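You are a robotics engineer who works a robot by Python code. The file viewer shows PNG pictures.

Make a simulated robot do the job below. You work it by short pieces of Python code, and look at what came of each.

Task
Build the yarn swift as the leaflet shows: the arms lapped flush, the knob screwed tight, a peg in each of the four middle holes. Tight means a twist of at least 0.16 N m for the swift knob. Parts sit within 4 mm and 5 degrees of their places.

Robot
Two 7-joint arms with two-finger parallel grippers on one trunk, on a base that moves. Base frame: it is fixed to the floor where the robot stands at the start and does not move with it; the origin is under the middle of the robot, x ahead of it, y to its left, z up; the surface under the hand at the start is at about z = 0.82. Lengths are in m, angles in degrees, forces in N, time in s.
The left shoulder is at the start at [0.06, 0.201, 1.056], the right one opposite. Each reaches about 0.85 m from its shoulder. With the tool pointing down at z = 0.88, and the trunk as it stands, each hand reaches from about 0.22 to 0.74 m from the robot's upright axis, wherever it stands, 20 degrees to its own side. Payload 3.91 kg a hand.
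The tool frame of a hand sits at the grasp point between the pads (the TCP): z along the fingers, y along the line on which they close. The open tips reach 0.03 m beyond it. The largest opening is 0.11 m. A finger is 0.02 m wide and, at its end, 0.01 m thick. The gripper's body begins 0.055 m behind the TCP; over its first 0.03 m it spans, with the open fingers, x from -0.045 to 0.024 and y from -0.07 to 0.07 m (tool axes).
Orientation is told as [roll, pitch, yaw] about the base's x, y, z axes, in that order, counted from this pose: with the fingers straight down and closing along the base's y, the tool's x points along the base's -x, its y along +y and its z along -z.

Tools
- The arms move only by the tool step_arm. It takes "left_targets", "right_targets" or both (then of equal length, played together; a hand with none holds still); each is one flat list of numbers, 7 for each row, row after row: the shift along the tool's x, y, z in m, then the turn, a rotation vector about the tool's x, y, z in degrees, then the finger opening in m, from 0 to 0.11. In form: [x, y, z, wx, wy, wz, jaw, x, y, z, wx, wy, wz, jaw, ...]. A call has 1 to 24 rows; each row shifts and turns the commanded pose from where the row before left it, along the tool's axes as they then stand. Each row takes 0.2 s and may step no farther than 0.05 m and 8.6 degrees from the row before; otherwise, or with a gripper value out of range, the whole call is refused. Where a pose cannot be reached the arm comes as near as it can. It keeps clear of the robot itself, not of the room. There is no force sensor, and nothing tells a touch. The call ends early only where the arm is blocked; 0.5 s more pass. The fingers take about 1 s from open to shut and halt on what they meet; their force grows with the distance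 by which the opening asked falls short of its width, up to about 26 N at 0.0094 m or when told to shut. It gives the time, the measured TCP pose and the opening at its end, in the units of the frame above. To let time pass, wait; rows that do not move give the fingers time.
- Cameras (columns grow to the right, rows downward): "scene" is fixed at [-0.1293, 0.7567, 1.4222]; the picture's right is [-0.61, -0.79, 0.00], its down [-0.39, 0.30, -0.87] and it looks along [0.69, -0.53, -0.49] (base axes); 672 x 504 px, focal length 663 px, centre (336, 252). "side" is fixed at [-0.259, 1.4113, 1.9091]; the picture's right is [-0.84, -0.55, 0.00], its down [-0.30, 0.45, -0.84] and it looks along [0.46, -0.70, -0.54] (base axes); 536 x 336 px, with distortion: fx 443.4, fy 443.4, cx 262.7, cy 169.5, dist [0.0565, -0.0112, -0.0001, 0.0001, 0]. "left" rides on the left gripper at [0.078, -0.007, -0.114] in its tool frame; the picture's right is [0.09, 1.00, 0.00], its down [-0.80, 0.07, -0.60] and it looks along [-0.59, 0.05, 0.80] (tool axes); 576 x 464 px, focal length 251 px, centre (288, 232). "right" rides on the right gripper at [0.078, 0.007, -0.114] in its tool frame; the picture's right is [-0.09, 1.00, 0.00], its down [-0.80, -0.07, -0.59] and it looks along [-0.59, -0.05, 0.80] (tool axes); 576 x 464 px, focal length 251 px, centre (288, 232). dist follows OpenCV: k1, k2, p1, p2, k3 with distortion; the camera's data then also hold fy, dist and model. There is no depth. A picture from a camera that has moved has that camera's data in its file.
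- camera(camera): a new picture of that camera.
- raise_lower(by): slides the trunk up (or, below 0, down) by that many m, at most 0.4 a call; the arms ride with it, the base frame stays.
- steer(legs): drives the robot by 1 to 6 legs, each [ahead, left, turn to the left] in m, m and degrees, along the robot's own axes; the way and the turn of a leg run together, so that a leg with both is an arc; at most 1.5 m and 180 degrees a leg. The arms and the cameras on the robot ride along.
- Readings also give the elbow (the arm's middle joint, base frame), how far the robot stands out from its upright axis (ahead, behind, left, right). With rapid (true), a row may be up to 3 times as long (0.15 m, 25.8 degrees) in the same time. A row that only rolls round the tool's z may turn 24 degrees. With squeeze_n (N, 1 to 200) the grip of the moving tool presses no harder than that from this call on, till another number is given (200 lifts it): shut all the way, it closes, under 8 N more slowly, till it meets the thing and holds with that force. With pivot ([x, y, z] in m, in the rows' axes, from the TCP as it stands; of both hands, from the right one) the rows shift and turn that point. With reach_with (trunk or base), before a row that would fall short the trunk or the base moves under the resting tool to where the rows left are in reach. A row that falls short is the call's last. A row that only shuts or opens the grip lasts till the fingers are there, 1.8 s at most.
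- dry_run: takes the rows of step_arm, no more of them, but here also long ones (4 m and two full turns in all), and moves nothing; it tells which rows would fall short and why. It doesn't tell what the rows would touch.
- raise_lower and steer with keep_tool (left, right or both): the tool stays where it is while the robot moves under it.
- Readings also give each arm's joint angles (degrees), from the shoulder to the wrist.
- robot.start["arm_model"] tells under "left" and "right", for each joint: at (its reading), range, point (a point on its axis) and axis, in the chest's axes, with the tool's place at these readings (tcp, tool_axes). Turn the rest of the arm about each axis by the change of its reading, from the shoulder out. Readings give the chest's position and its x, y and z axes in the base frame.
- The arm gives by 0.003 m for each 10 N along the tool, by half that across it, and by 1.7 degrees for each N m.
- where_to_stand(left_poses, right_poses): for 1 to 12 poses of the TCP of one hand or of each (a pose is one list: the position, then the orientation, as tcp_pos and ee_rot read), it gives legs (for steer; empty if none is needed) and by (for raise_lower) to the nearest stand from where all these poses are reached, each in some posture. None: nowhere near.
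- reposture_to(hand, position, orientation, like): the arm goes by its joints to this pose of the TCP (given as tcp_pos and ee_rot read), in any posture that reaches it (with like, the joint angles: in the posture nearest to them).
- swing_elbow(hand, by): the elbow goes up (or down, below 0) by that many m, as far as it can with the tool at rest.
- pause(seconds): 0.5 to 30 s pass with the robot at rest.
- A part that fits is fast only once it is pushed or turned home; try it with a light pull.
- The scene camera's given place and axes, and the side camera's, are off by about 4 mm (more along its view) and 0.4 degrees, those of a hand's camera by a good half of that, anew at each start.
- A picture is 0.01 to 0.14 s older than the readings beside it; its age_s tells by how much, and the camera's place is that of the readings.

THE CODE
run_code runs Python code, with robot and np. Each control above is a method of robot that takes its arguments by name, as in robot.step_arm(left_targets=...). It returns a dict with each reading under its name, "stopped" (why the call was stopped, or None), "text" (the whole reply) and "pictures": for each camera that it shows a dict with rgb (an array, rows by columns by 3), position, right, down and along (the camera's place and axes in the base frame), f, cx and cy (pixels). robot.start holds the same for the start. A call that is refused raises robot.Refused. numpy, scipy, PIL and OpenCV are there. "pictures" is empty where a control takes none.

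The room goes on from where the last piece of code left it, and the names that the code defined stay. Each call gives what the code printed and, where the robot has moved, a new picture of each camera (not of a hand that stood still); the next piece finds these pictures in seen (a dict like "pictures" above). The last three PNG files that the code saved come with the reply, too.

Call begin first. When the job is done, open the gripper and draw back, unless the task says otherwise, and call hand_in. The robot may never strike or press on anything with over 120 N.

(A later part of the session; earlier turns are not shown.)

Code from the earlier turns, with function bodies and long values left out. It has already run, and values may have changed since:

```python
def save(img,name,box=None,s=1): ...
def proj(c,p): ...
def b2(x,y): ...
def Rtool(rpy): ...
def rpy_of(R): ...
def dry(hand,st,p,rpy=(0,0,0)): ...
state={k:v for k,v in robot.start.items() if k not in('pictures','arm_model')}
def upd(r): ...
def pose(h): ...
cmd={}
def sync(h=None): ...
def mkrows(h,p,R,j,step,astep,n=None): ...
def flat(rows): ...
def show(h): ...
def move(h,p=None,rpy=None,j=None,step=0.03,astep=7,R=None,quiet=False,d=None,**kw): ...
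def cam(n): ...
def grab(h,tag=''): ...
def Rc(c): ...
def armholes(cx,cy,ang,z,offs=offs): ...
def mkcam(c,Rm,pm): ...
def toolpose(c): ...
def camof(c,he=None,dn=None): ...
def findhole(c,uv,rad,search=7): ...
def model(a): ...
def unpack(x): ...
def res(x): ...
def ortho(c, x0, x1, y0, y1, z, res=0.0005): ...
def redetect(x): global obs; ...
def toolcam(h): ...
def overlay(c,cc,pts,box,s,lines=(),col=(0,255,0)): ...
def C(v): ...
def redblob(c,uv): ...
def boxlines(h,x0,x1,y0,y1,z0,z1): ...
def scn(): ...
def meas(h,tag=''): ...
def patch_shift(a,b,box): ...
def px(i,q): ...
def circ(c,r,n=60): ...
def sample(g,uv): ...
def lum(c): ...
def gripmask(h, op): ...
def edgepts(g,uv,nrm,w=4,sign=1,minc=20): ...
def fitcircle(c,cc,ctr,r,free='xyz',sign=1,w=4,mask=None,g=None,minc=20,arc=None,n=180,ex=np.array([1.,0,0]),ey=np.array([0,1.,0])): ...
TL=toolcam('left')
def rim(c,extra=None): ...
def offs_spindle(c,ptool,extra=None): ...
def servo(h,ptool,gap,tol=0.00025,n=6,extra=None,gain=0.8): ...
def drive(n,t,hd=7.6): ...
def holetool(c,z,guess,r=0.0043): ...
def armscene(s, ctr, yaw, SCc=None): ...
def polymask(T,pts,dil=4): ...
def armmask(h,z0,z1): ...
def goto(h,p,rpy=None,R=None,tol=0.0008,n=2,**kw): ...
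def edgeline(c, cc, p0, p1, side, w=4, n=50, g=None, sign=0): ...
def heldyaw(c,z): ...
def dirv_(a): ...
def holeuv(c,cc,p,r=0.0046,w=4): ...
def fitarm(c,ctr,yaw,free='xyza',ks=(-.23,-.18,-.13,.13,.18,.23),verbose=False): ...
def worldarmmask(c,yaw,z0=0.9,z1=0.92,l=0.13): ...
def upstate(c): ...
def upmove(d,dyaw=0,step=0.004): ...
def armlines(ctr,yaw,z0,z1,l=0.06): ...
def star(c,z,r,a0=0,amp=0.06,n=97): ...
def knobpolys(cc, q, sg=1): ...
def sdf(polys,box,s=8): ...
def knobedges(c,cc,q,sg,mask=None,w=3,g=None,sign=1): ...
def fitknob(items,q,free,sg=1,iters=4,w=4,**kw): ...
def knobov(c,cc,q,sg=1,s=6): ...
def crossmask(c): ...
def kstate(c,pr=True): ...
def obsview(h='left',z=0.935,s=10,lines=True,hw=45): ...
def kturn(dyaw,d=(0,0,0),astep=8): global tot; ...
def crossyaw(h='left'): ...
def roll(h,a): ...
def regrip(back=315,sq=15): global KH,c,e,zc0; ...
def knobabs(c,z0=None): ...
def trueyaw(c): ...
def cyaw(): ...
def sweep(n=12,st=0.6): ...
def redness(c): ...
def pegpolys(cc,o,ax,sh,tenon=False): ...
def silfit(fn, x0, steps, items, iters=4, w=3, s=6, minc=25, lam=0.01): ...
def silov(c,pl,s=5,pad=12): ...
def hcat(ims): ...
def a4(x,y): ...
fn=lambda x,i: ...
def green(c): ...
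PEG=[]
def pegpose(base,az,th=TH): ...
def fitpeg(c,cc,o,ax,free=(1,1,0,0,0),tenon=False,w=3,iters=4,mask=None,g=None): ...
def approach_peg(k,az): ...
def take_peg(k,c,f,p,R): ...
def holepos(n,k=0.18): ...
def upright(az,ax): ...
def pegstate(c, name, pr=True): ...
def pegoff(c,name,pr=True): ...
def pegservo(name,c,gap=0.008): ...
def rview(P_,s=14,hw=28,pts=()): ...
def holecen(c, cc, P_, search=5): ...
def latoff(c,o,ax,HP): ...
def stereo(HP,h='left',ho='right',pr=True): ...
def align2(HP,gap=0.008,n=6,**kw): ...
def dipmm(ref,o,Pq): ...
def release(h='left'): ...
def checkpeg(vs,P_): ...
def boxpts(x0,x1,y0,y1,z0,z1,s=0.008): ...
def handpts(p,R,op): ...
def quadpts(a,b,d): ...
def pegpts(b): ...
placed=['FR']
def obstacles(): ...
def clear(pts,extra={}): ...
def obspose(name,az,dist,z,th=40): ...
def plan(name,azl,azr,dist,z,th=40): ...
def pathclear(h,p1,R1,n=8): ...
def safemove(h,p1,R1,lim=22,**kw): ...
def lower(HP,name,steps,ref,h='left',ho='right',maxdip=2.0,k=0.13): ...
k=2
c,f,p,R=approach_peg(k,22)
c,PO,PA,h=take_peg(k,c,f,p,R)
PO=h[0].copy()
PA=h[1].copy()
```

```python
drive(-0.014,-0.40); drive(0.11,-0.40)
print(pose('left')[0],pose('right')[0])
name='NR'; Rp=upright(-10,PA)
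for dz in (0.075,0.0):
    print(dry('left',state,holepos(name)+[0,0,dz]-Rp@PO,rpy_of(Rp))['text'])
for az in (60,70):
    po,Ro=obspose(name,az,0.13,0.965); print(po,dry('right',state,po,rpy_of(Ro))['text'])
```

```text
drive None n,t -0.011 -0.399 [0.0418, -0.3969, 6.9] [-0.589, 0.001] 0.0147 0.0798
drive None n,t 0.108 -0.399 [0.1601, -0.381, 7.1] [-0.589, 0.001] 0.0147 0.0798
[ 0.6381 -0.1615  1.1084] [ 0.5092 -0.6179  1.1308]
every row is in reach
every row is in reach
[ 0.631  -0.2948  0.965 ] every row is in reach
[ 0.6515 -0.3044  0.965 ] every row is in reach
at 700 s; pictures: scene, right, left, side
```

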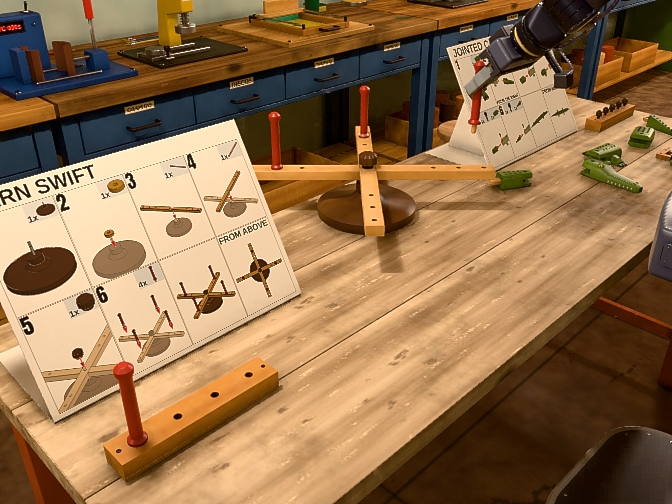

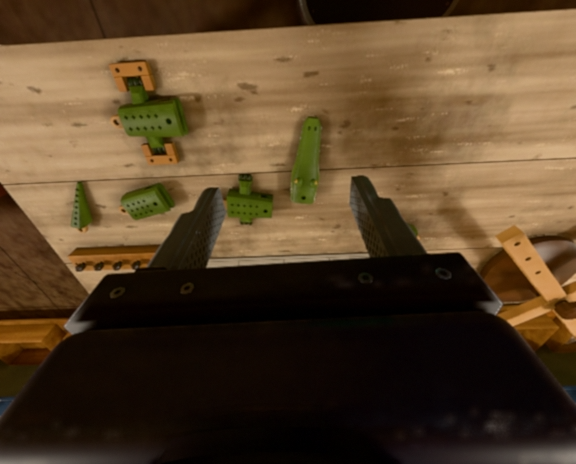

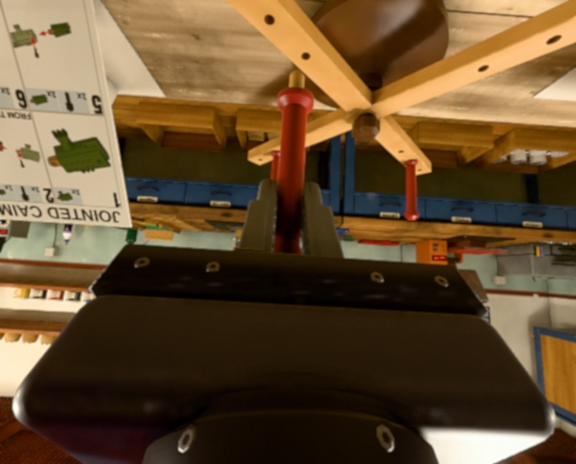

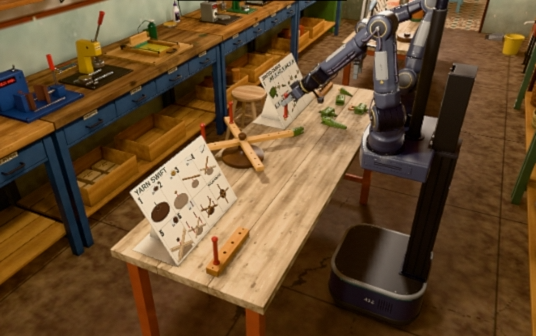

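```python
safemove('left',holepos(name)+[0,0,0.075]-Rp@PO,Rp,step=0.015,astep=5)
c=goto('left',holepos(name)+[0,0,0.034]-Rp@PO,R=Rp,step=0.01,n=1)
h=fitpeg(c,TL,PO,PA,free=(1,1,0,0,1)); print('peg in tool',h[0],h[1],h[2:4])
ob=pegstate(c,name); print(ob)
cc=C(c); u,v=proj(cc,holepos(name)).astype(int)
save(overlay(c,cc,[],(u-60,max(v-50,0),u+60,v+60),6)[::-1,::-1],'l.png')
```

```text
path min cross 127 every row is in reach
left t=701.6 p=[ 0.6878 -0.1804  1.0778] rpy=[-0.4, -45.2, -9.7] open=0.0147 err_mm=[0.8 0.2 1.9] rerr=[-0.26 -0.16  0.02] q=[-45.1, 35.1, -47.9, 113.4, 100.6, 14.4, -107.3]
left at [ 0.6872 -0.1805  1.0351] err mm [0.2 0.  0.2] rot [ 0.12  0.36 -0.14] tries 1 open 0.0147 q [-45.4, 44.5, -52.2, 114.5, 117.9, 22.8, -120.5]
peg in tool [ 0.0508 -0.0004  0.0636] [-0.707   0.0153 -0.707 ] (164, 0.3650966286659241)
[(0.13, array([-0.0021, -0.0001,  0.    ]), np.float64(0.004292492212598743), array([353.4502,  83.7884])), (0.18, array([-0.0023,  0.0002,  0.    ]), np.float64(0.004461931081754402), array([298.6482,  51.9139])), (0.23, array([-0.0026,  0.0004,  0.    ]), np.float64(0.004619859522000252), array([224.8379,   8.8937]))]
at 705 s; pictures: scene, left, side, l.png
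```

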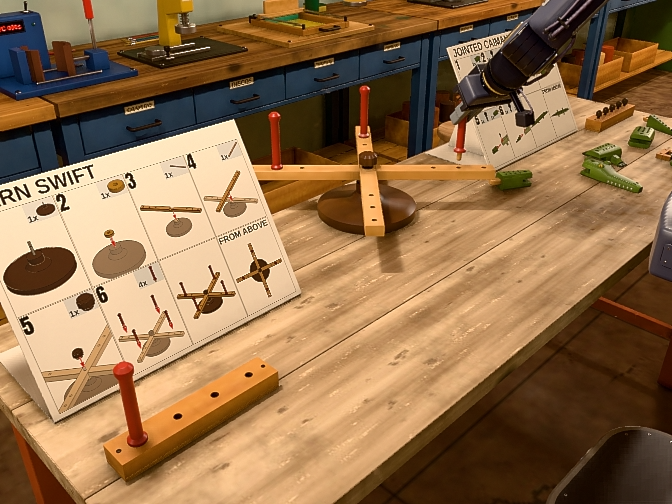

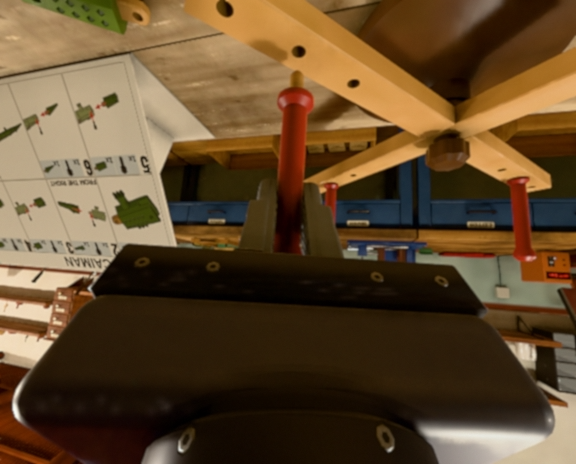

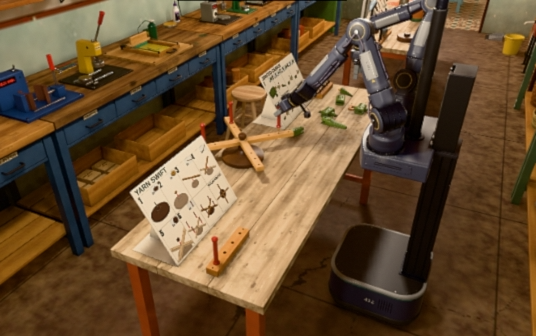

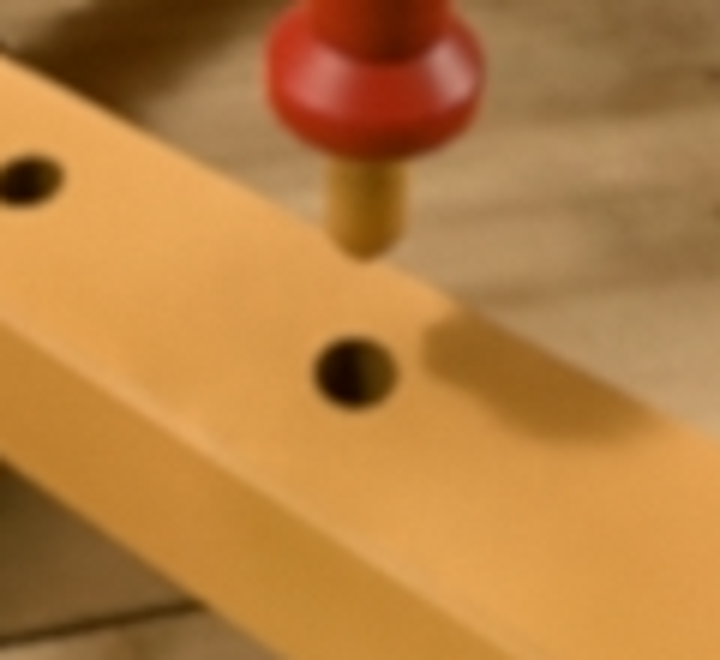

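```python
HP=holepos(name)+[o for o in ob if o[0]==0.18][0][1]
po,Ro=obspose(name,70,0.13,0.965)
safemove('right',po-dirv_(70)*0.10+[0,0,0.10],Rtool((0,-25,55)),step=0.025,astep=6)
safemove('right',po,Ro,step=0.015,astep=4)
upd(robot.pause(seconds=0.5))
c,e,l=stereo(HP)
save(rview(HP+[0,0,0.012],10,30),'r.png')
```

```text
path min otherhand 115 every row is in reach
right t=707.3 p=[ 0.6162 -0.399   1.0647] rpy=[-0.1, -24.7, 55.1] open=0.0798 err_mm=[-1.1 -0.7 -0.3] rerr=[-0.3   0.1   0.06] q=[0.9, 24.9, 21.1, 114.2, -30.3, 30.2, -8.9]
path min cross 49 every row is in reach
right t=709.7 p=[ 0.6509 -0.3053  0.9645] rpy=[0.2, -40.1, 69.8] open=0.0798 err_mm=[-0.6 -0.9 -0.5] rerr=[ 0.15  0.11 -0.07] q=[5.2, 50.7, 23.4, 106.8, -39.1, 6.5, -20.8]
lat own 0.45 other -2.31 xy [2.53 0.13] gap by other 17.0 by reading 16.1 (118, 194) (52, 37)
at 710 s; pictures: scene, right, side, r.png
```

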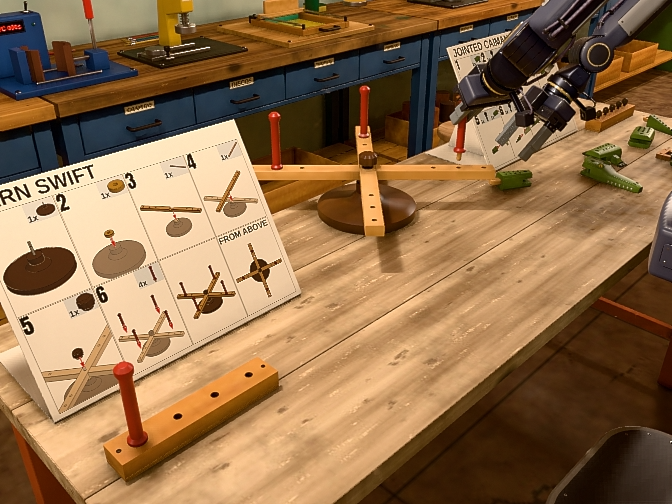

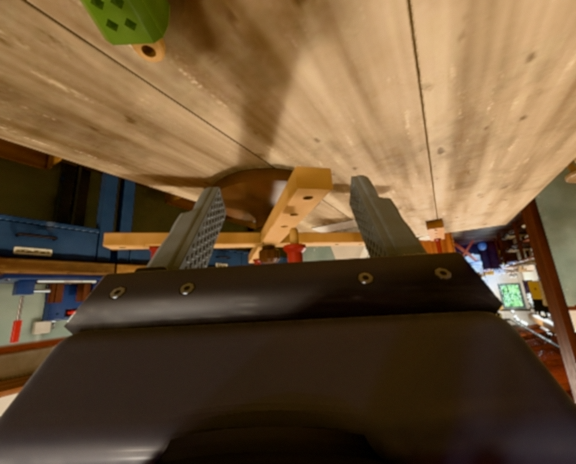

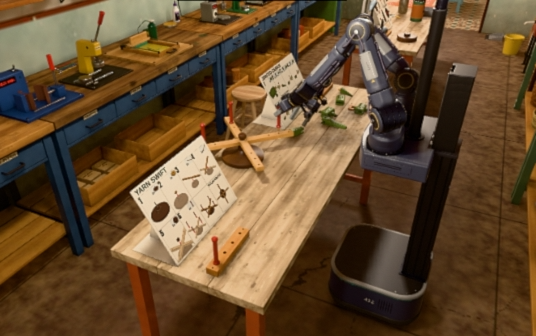

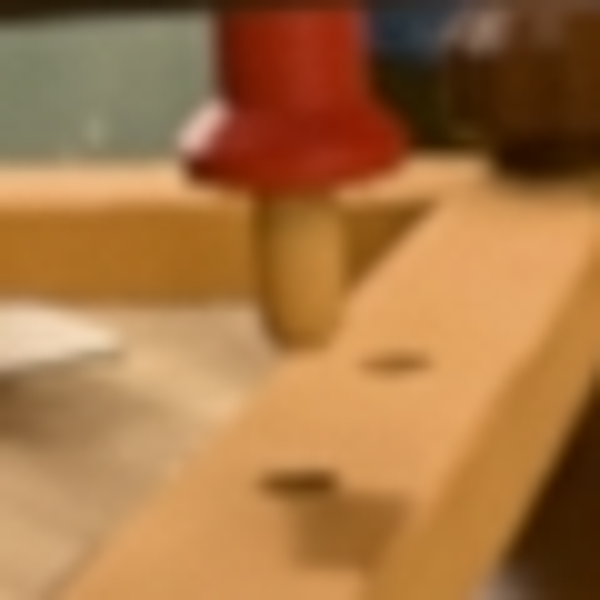

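```python
c,e=align2(HP,gap=0.009)
pt,Rt=c['tp']; print('collar',pt+Rt@PO,'HP',HP,'axis',Rt@PA)
cc=C(c); u,v=proj(cc,HP).astype(int)
save(hcat([overlay(c,cc,[],(u-30,v-15,u+30,v+45),10)[::-1,::-1],rview(HP+[0,0,0.005],10,30)]),'r.png')
```

```text
lat own 0.45 other -2.36 xy [2.58 0.12] gap by other 17.0 by reading 16.1 (112, 195) (49, 37)
lat own 0.49 other 0.08 xy [0.11 0.48] gap by other 10.5 by reading 9.7 (78, 194) (23, 50)
lat own -0.15 other 0.16 xy [-0.23 -0.12] gap by other 9.2 by reading 8.2 (55, 194) (20, 52)
collar [ 0.6924 -0.1821  0.9462] HP [ 0.6936 -0.182   0.92  ] axis [ 0.0065 -0.0016  1.    ]
at 713 s; pictures: scene, left, side, r.png
```

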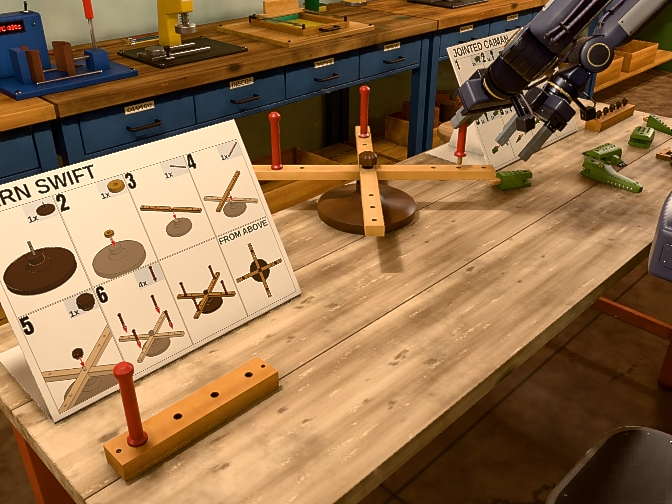

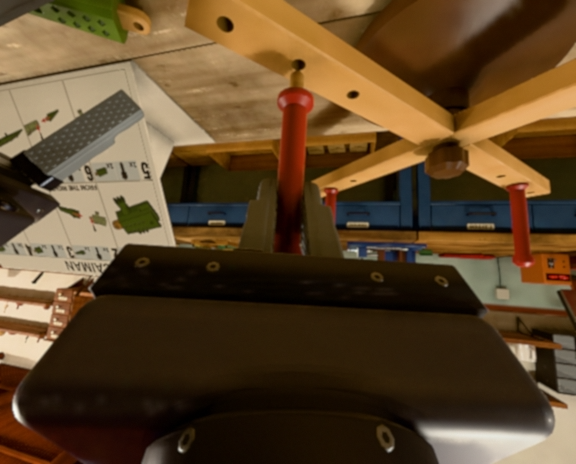

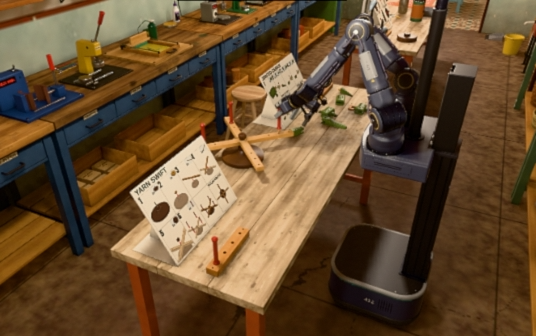

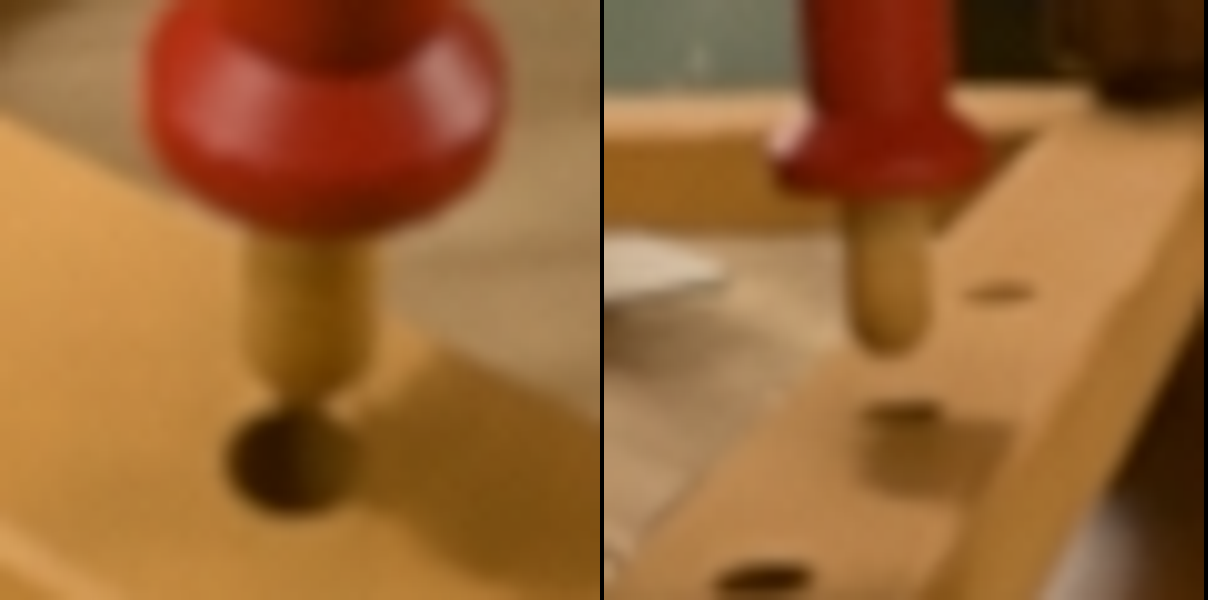

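```python
move('left',d=(0.0004,0.0001,0),quiet=True,step=0.002)
ref=meas('right')
c,ims,gap=lower(HP,name,(0.004,0.003,0.002,0.002,0.002,0.002),ref,maxdip=1.5,k=0.23)
pt,Rt=c['tp']; print('collar',pt+Rt@PO,'cmd collar',cmd['left'][0]+cmd['left'][1]@PO)
save(hcat(ims),'low.png')
```

```text
collar over level arm 22.4 dip 0.2 -> gap 22.5 lag -0.4 0.0147 [121.7, 25.3, -122.9]
collar over level arm 19.8 dip 0.2 -> gap 20.1 lag 0.0 0.0147 [122.4, 25.9, -123.4]
collar over level arm 18.2 dip 0.3 -> gap 18.5 lag 0.4 0.0147 [123.0, 26.3, -123.7]
collar over level arm 16.1 dip 0.5 -> gap 16.6 lag 0.3 0.0147 [123.6, 26.7, -124.1]
collar over level arm 14.4 dip 0.5 -> gap 14.9 lag 0.5 0.0147 [124.2, 27.1, -124.4]
collar over level arm 12.5 dip 0.7 -> gap 13.2 lag 0.7 0.0147 [125.0, 27.6, -124.9]
collar [ 0.6937 -0.1827  0.9325] cmd collar [ 0.6944 -0.1826  0.9319]
at 720 s; pictures: scene, left, side
```

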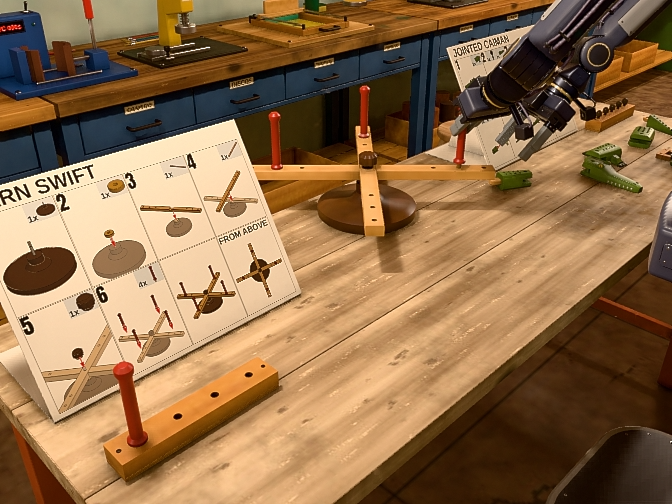

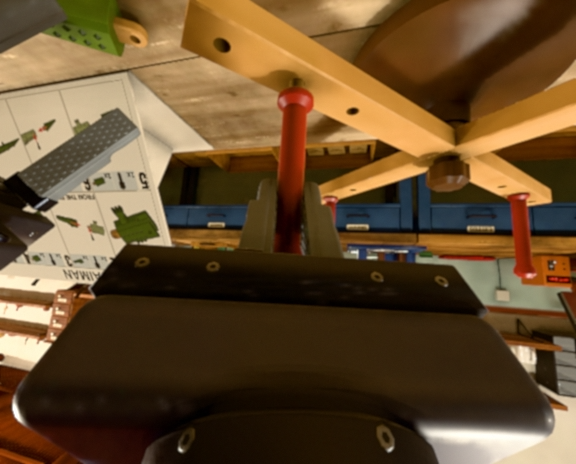

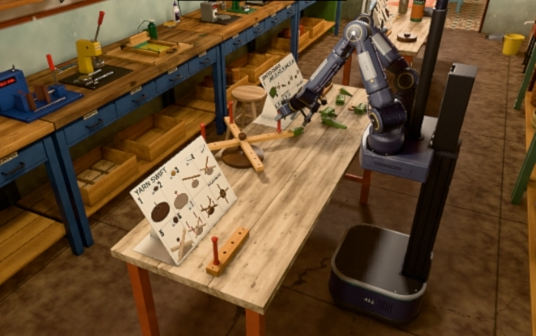

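```python
c,ims,gap=lower(HP,name,(0.003,0.003,0.003,0.002),ref,maxdip=1.8,k=0.23)
pt,Rt=c['tp']; print('collar',pt+Rt@PO,'cmd collar',cmd['left'][0]+cmd['left'][1]@PO)
save(hcat(ims),'low.png')
```

```text
collar over level arm 8.6 dip 0.6 -> gap 9.2 lag -0.2 0.0147 [125.5, 28.2, -125.1]
collar over level arm 6.2 dip 0.8 -> gap 7.0 lag 0.4 0.0147 [126.3, 28.7, -125.6]
collar over level arm 2.8 dip 0.6 -> gap 3.4 lag -0.1 0.0147 [126.8, 29.3, -125.9]
collar over level arm 0.9 dip 0.6 -> gap 1.5 lag 0.1 0.0147 [127.4, 29.6, -126.2]
collar [ 0.6938 -0.1822  0.9209] cmd collar [ 0.6944 -0.1826  0.9209]
at 724 s; pictures: scene, left, side, low.png
```

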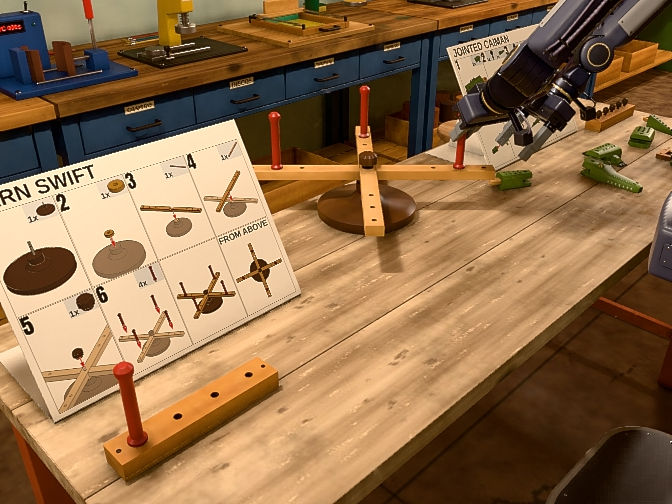

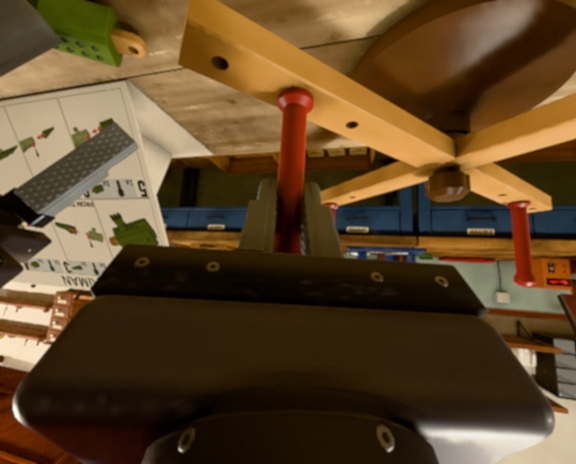

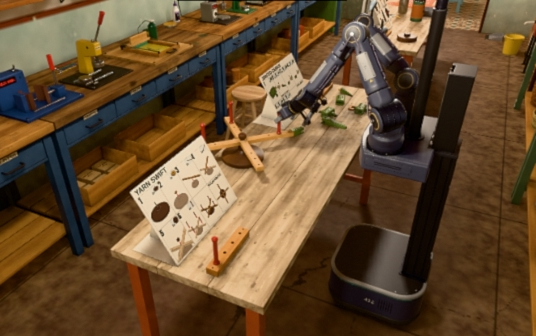

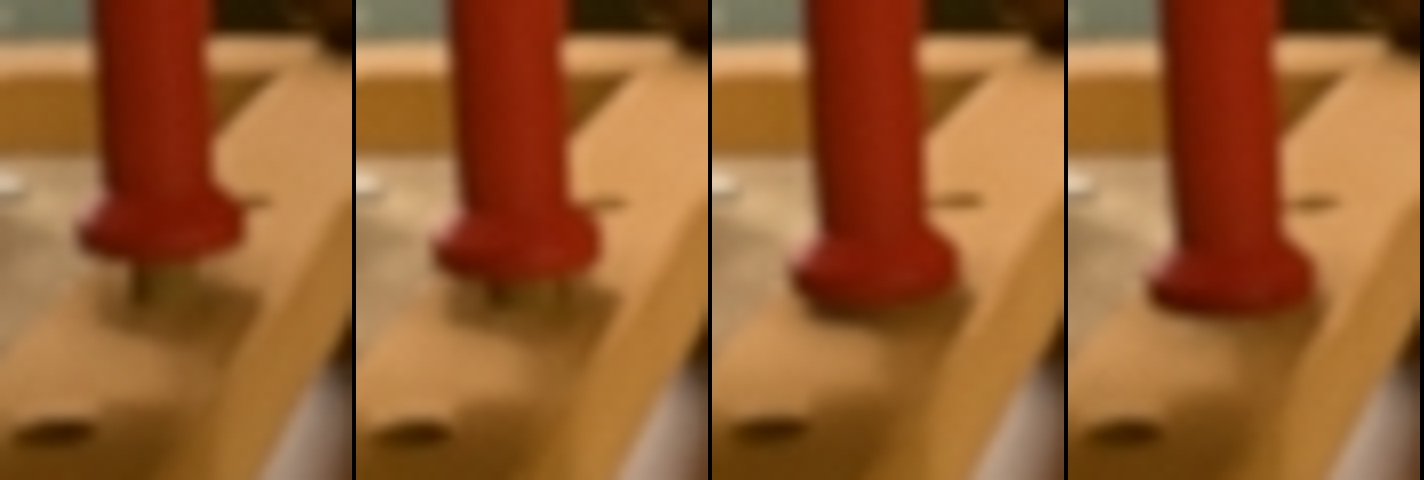

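```python
c,ims,gap=lower(HP,name,(0.0015,),ref,maxdip=1.8,k=0.23)
c=release(); o=meas('right')
x,f2=checkpeg([c,o],HP)
cc=C(c); u,v=proj(cc,HP).astype(int)
save(hcat([overlay(c,cc,[],(u-30,v-25,u+30,v+35),10)[::-1,::-1], rview(HP,10,30)]),'l.png')
placed.append(name)
```

```text
collar over level arm -0.9 dip 1.3 -> gap 0.4 lag -0.3 0.0147 [127.4, 29.9, -126.2]
left t=728.8 p=[ 0.6335 -0.1715  1.0535] rpy=[0.1, -44.7, -10.0] open=0.04 err_mm=[0.3 0.2 0.2] rerr=[0.18 0.27 0.07] q=[-52.8, 36.7, -59.2, 124.9, 118.8, 23.1, -125.8]
peg at [ 0.6935 -0.1817  0.9211] r 0.1814 tilt deg [0.2 0.2] 366 0.29
at 729 s; pictures: scene, left, side, l.png
```

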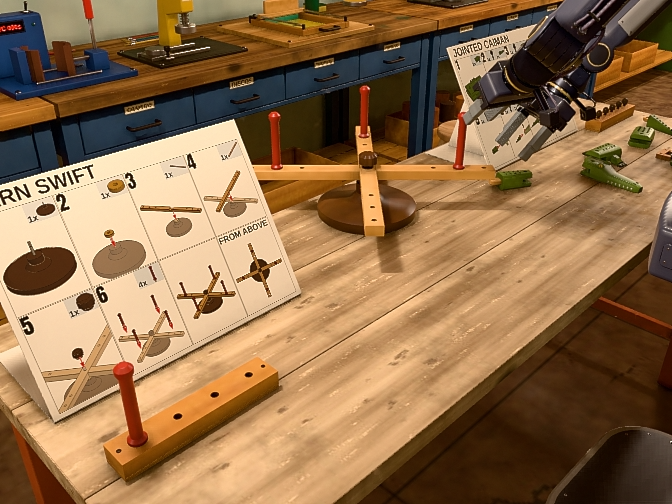

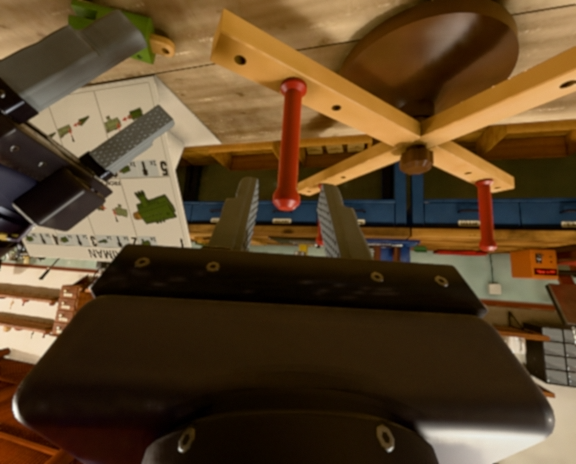

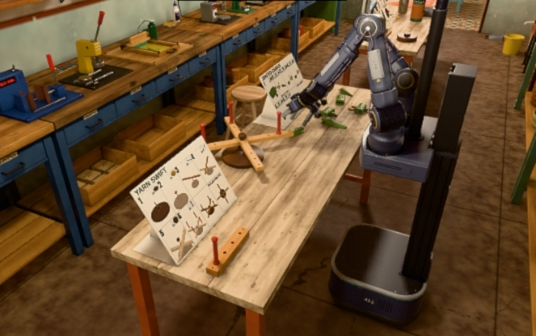

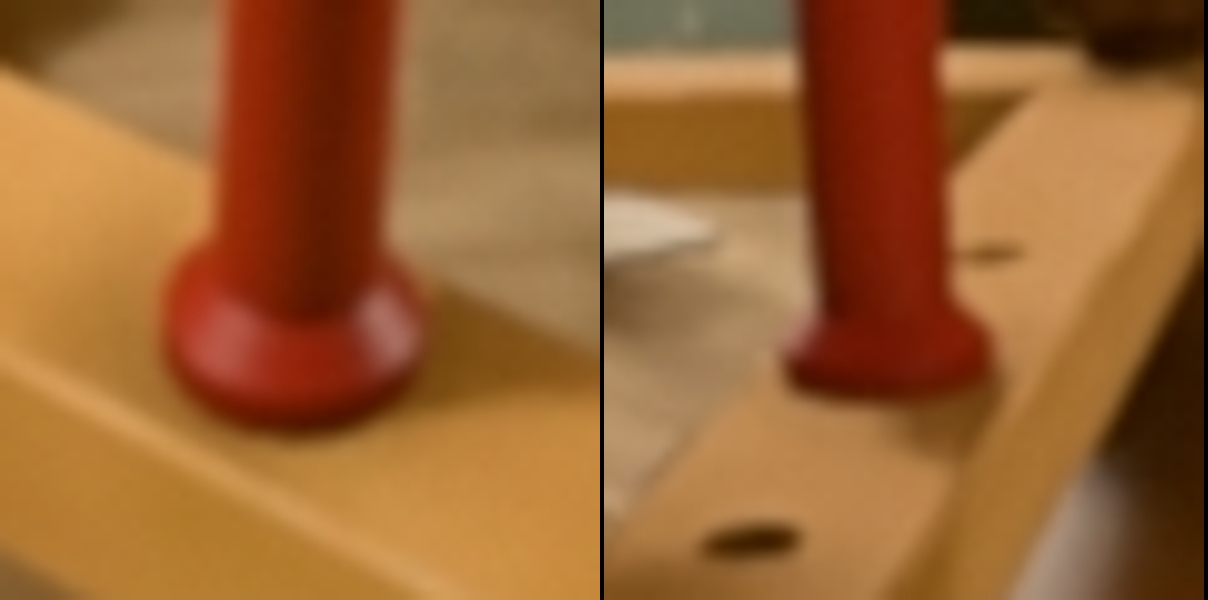

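```python
safemove('right',po-dirv_(70)*0.10+[0,0,0.10],Rtool((0,-25,55)),step=0.015,astep=4)
safemove('right',np.array([0.51,-0.62,1.13]),Rtool((0,0,10)),step=0.025,astep=6)
safemove('left',np.array([0.605,-0.155,1.115]),Rtool((0,-45,0)),lim=10,step=0.015,astep=4)
drive(-0.014,-0.40); drive(-0.014,0.22)
print(pose('left')[0],pose('right')[0])
k=3
print(dry('left',state,np.array((PEG[k][0]-0.08,PEG[k][1]-0.035,1.06)),(0,-45,22))['text'])
```

```text
path min cross 49 every row is in reach
right t=732.4 p=[ 0.6159 -0.3976  1.0641] rpy=[0.3, -24.9, 54.7] open=0.0798 err_mm=[-1.4  0.7 -0.9] rerr=[ 0.07  0.28 -0.17] q=[0.4, 25.0, 20.5, 114.0, -29.3, 29.9, -9.5]
path min otherhand 122 every row is in reach
right t=735.2 p=[ 0.5076 -0.6217  1.1288] rpy=[0.1, -0.1, 10.0] open=0.0798 err_mm=[-2.4 -1.7 -1.2] rerr=[ 0.12 -0.08  0.  ] q=[10.7, -4.8, 8.1, 119.7, -21.3, 65.5, 3.5]
path min NR 27 every row is in reach
left t=736.7 p=[ 0.6049 -0.1559  1.115 ] rpy=[0.1, -45.1, -0.3] open=0.04 err_mm=[-0.1 -0.9  0. ] rerr=[ 0.07 -0.1  -0.23] q=[-65.1, 18.4, -61.5, 127.2, 114.0, -1.1, -118.6]
drive None n,t -0.014 -0.399 [0.039, -0.3973, 6.8] [-0.588, 0.002] 0.04 0.0798
drive None n,t -0.02 0.215 [-0.0481, 0.2106, 7.2] [-0.588, 0.002] 0.04 0.0798
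[0.3971 0.4414 1.1152] [ 0.3014 -0.0246  1.1294]
every row is in reach
at 742 s; pictures: scene, right, left, side
```

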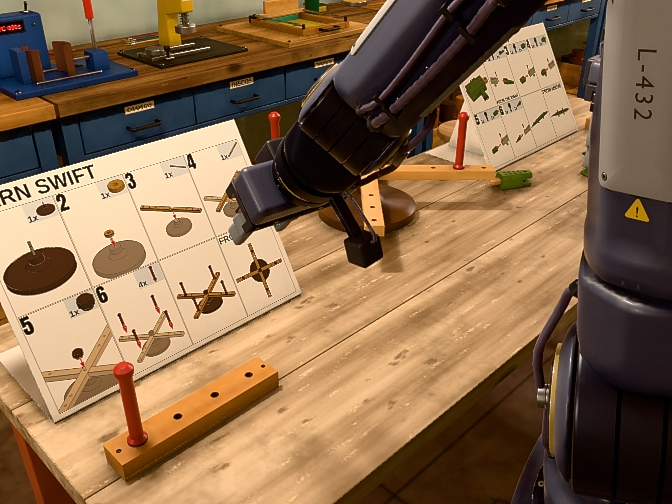

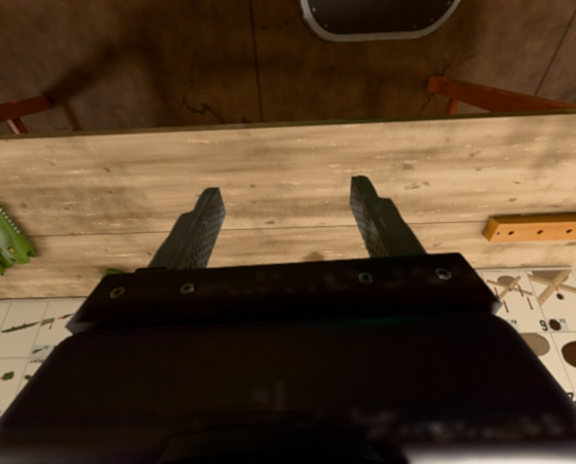

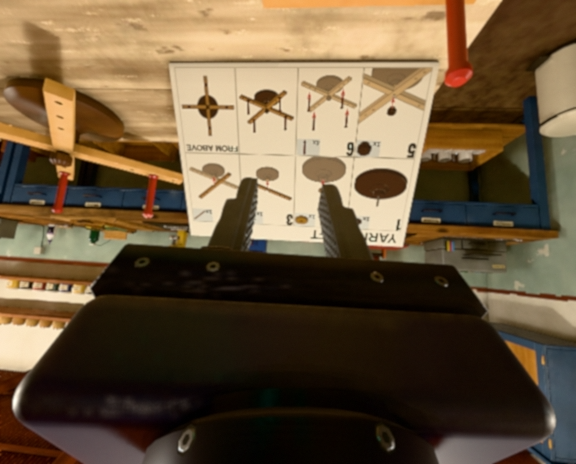

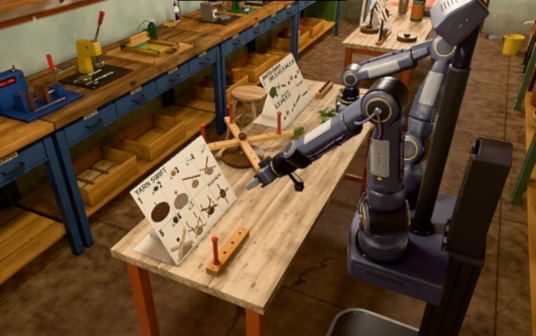

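```python
move('left',(PEG[k][0]-0.08,PEG[k][1]-0.035,1.06),(0,-45,22),step=0.02,astep=5)
c,f,p,R=approach_peg(k,22)
```

```text
left t=743.5 p=[0.3785 0.5592 1.0616] rpy=[0.1, -45.2, 21.7] open=0.04 err_mm=[-0.4 -1.7  1.6] rerr=[ 0.14 -0.16 -0.23] q=[-55.8, 40.7, -79.2, 129.7, 129.2, 20.7, -117.3]
left t=744.7 p=[0.3948 0.5684 0.9978] rpy=[0.3, -44.7, 21.6] open=0.0366 err_mm=[-0.5 -1.8 -0.6] rerr=[ 0.09  0.36 -0.19] q=[-43.8, 56.6, -72.7, 127.4, 139.9, 34.3, -118.9]
left at [0.4252 0.5817 0.9566] err mm [ 0.4 -0.4 -0. ] rot [ 0.14 -0.15  0.22] tries 1 open 0.0366 q [-35.9, 64.3, -67.3, 120.4, 145.7, 36.9, -119.5]
peg seen [0.4592 0.5954 0.8478] (264, 0.22792533040046692)
at 748 s; pictures: scene, left, side
```

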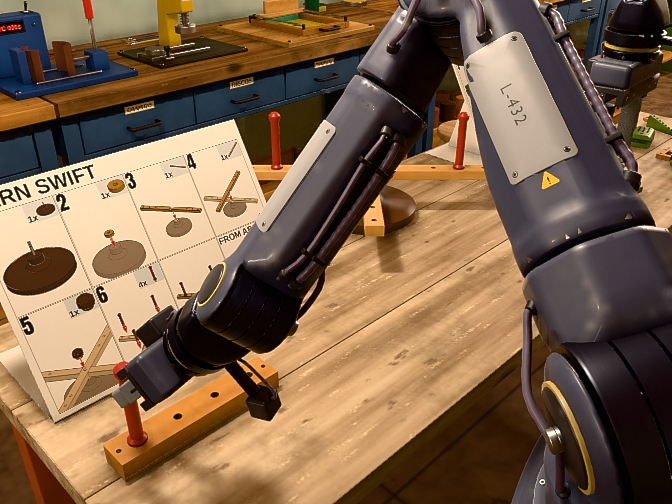

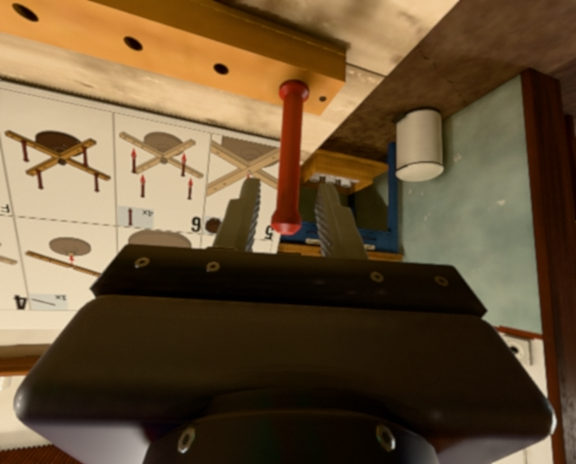

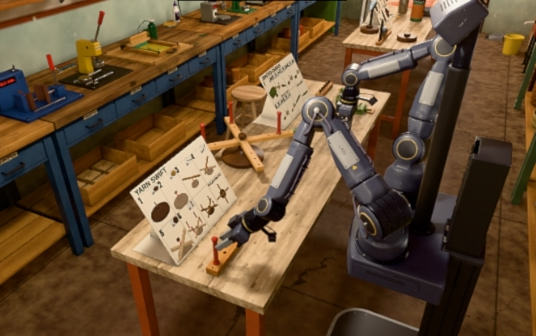

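```python
c,PO,PA,h=take_peg(k,c,f,p,R)
PO=h[0].copy();PA=h[1].copy()
for azr in (60,65,70): plan('NL',-5,azr,0.13,0.965)
```

```text
grip offset tool [-0.45  0.01 -0.23] (302, 0.31814903020858765)
open 0.0148 in tool [ 0.0511 -0.0004  0.0626] [-0.7096  0.0032 -0.7046] (193, 0.3355901837348938) rpy [  0.125  -45.1621  22.1474]
  lifted 0.0047 0.0148 [ 0.0507 -0.0004  0.063 ] [-0.7096  0.0046 -0.7046] (166, 0.34114083647727966)
  lifted 0.0135 0.0148 [ 0.0509 -0.0002  0.0628] [-0.7096  0.0002 -0.7046] (175, 0.3068983256816864)
  lifted 0.031 0.0148 [ 0.0509 -0.0002  0.0628] [-0.7096 -0.0007 -0.7046] (191, 0.2819504737854004)
NL -5 60 0.13 0.965 
  left {'leaflet': 149, 'caiman': 459, 'knob': 124, 'cross': 52, 'FR': 310, 'FL': 218, 'NR': 187} 
  right {'leaflet': 270, 'caiman': 350, 'knob': 131, 'cross': 85, 'FR': 294, 'FL': 285, 'NR': 74, 'lefthand': 38}
NL -5 65 0.13 0.965 
  left {'leaflet': 149, 'caiman': 459, 'knob': 124, 'cross': 52, 'FR': 310, 'FL': 218, 'NR': 187} 
  right {'leaflet': 275, 'caiman': 333, 'knob': 121, 'cross': 79, 'FR': 280, 'FL': 277, 'NR': 56, 'lefthand': 44}
NL -5 70 0.13 0.965 
  left {'leaflet': 149, 'caiman': 459, 'knob': 124, 'cross': 52, 'FR': 310, 'FL': 218, 'NR': 187} 
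  right {'leaflet': 280, 'caiman': 312, 'knob': 111, 'cross': 73, 'FR': 266, 'FL': 268, 'NR': 38, 'lefthand': 49}
at 755 s; pictures: scene, left, side
```

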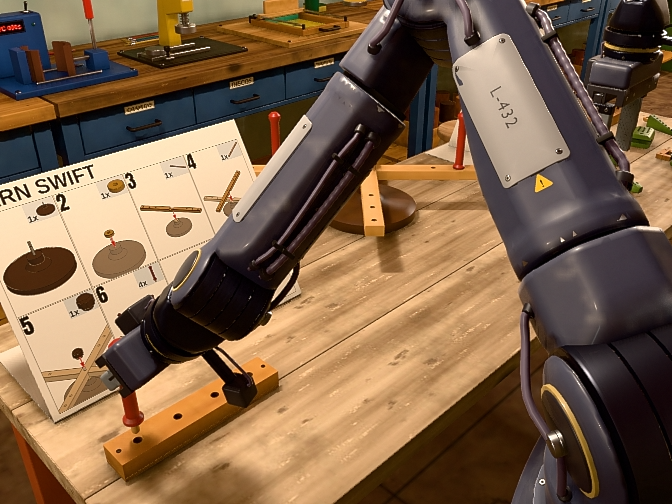

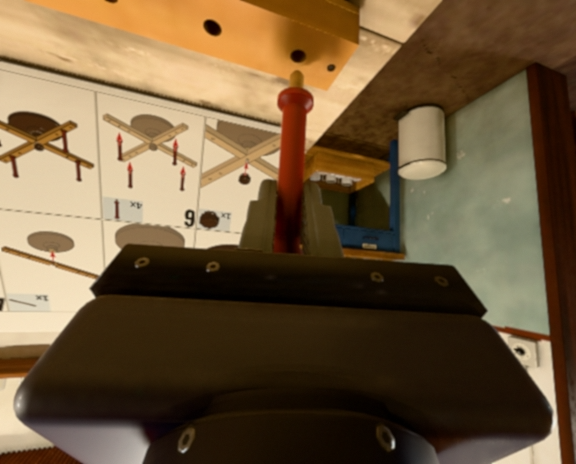

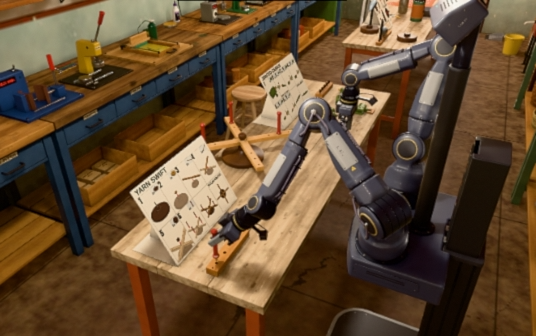

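```python
move('left',d=(0,0,0.125),step=0.015)
move('left',(0.435,0.425,1.11),(0,-45,5),step=0.02,astep=5)
name='NL'; plan(name,-14,60,0.13,0.965)
drive(-0.014,-0.16); drive(0.11,-0.16)
print(pose('left')[0],pose('right')[0])
Rp=upright(-14,PA)
for dz in (0.075,0.0):
    print(dry('left',state,holepos(name)+[0,0,dz]-Rp@PO,rpy_of(Rp))['text'])
po,Ro=obspose(name,60,0.13,0.965); print(po,dry('right',state,po,rpy_of(Ro))['text'])
```

```text
left t=757.1 p=[0.4507 0.5935 1.0839] rpy=[0.0, -45.1, 22.2] open=0.0148 err_mm=[-0.2  1.  -1.4] rerr=[ 0.04 -0.09  0.2 ] q=[-37.8, 30.8, -57.6, 113.0, 109.1, 4.1, -104.4]
left t=759.9 p=[0.4364 0.4246 1.1093] rpy=[0.4, -45.2, 5.1] open=0.0148 err_mm=[ 1.4 -0.4 -0.7] rerr=[ 0.3  -0.17  0.38] q=[-61.2, 28.4, -56.8, 120.7, 113.7, -1.5, -107.7]
NL -14 60 0.13 0.965 
  left {'leaflet': 149, 'caiman': 459, 'knob': 129, 'cross': 52, 'FR': 314, 'FL': 213, 'NR': 197} 
  right {'leaflet': 270, 'caiman': 350, 'knob': 131, 'cross': 85, 'FR': 294, 'FL': 285, 'NR': 74, 'lefthand': 48}
drive None n,t -0.01 -0.157 [0.0113, -0.1573, 7.5] [-0.589, 0.001] 0.0148 0.0798
drive None n,t 0.107 -0.163 [0.1273, -0.1478, 7.5] [-0.589, 0.001] 0.0148 0.0798
[0.6113 0.0694 1.1088] [ 0.4781 -0.383   1.1286]
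every row is in reach
every row is in reach
[ 0.5938 -0.043   0.965 ] every row is in reach
at 764 s; pictures: scene, right, left, side
```

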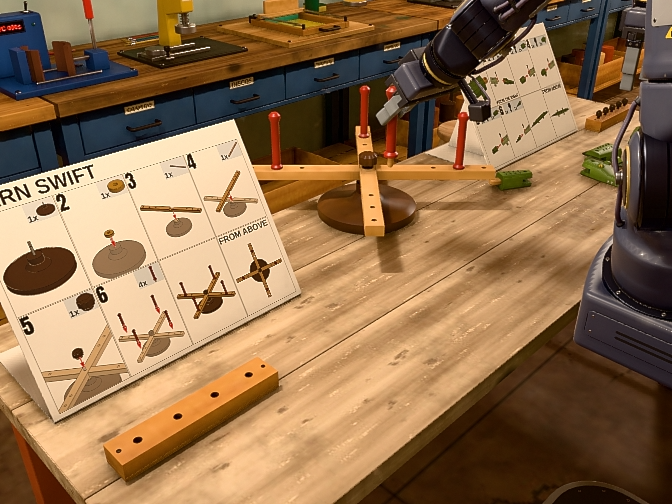

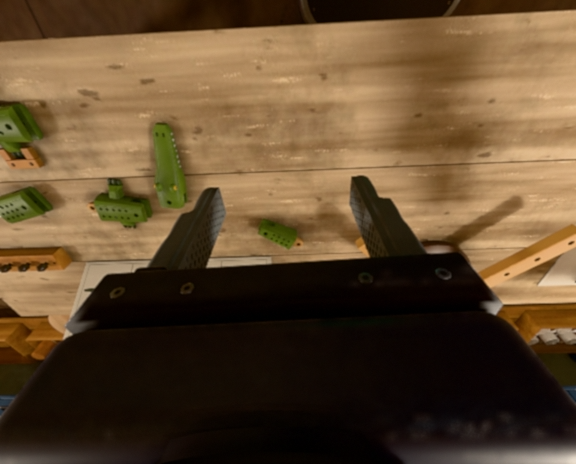

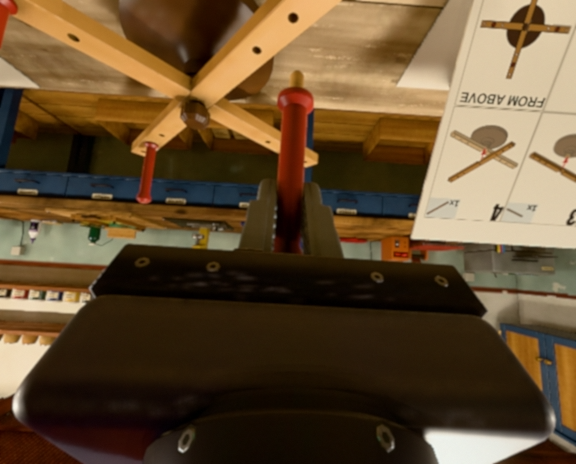

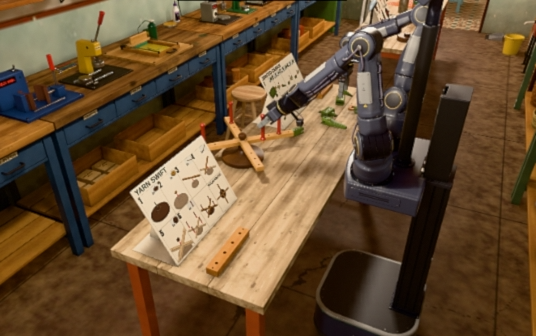

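```python
safemove('left',holepos(name)+[0,0,0.075]-Rp@PO,Rp,step=0.015,astep=5)
c=goto('left',holepos(name)+[0,0,0.034]-Rp@PO,R=Rp,step=0.01,n=1)
h=fitpeg(c,TL,PO,PA,free=(1,1,0,0,1)); print('peg in tool',h[0],h[1],h[2:4])
ob=pegstate(c,name); print(ob)
HP=holepos(name)+[o for o in ob if o[0]==0.18][0][1]
safemove('right',po-dirv_(60)*0.11+[0,0,0.11],Rtool((0,-25,48)),step=0.025,astep=6)
safemove('right',po,Ro,step=0.015,astep=4)
upd(robot.pause(seconds=0.5))
c,e,l=stereo(HP)
cc=C(c); u,v=proj(cc,HP).astype(int)
save(hcat([overlay(c,cc,[],(u-30,v-15,u+30,v+45),10)[::-1,::-1],rview(HP+[0,0,0.012],10,30)]),'r.png')
```

```text
path min cross 127 every row is in reach
left t=766.2 p=[0.6482 0.0713 1.0745] rpy=[0.2, -45.3, -14.2] open=0.0148 err_mm=[-2.2 -0.7 -0.9] rerr=[ 0.15 -0.14 -0.06] q=[-37.7, 31.9, -42.6, 113.6, 96.1, 16.0, -111.5]
left at [0.6511 0.0722 1.0335] err mm [ 0.6  0.2 -0.9] rot [ 0.17 -0.18 -0.07] tries 1 open 0.0148 q [-36.9, 40.0, -45.5, 114.6, 115.0, 23.2, -127.8]
peg in tool [ 0.051  -0.0003  0.0627] [-0.7096  0.0009 -0.7046] (185, 0.39757704734802246)
[(0.13, array([0.0007, 0.0003, 0.    ]), np.float64(0.00415875059813421), array([269.9824,  98.2068])), (0.18, array([0.0009, 0.0005, 0.    ]), np.float64(0.004428177650244304), array([298.5275,  55.0106]))]
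path min NR 92 every row is in reach
right t=771.9 p=[ 0.5371 -0.1375  1.0771] rpy=[0.3, -24.9, 47.9] open=0.0798 err_mm=[-1.7  0.7  2.1] rerr=[0.11 0.27 0.03] q=[-9.5, 20.7, 18.8, 121.0, -38.2, 28.9, 14.5]
path min otherhand 54 every row is in reach
right t=774.7 p=[ 0.5937 -0.0413  0.9674] rpy=[0.1, -40.2, 59.8] open=0.0798 err_mm=[-0.1  1.7  2.4] rerr=[ 0.21 -0.03 -0.14] q=[-27.9, 48.4, -9.3, 112.4, -52.5, -12.1, 20.8]
lat own 0.51 other -0.62 xy [0.94 0.33] gap by other 15.4 by reading 15.3 (133, 195) (26, 47)
at 775 s; pictures: scene, right, left, side, r.png
```

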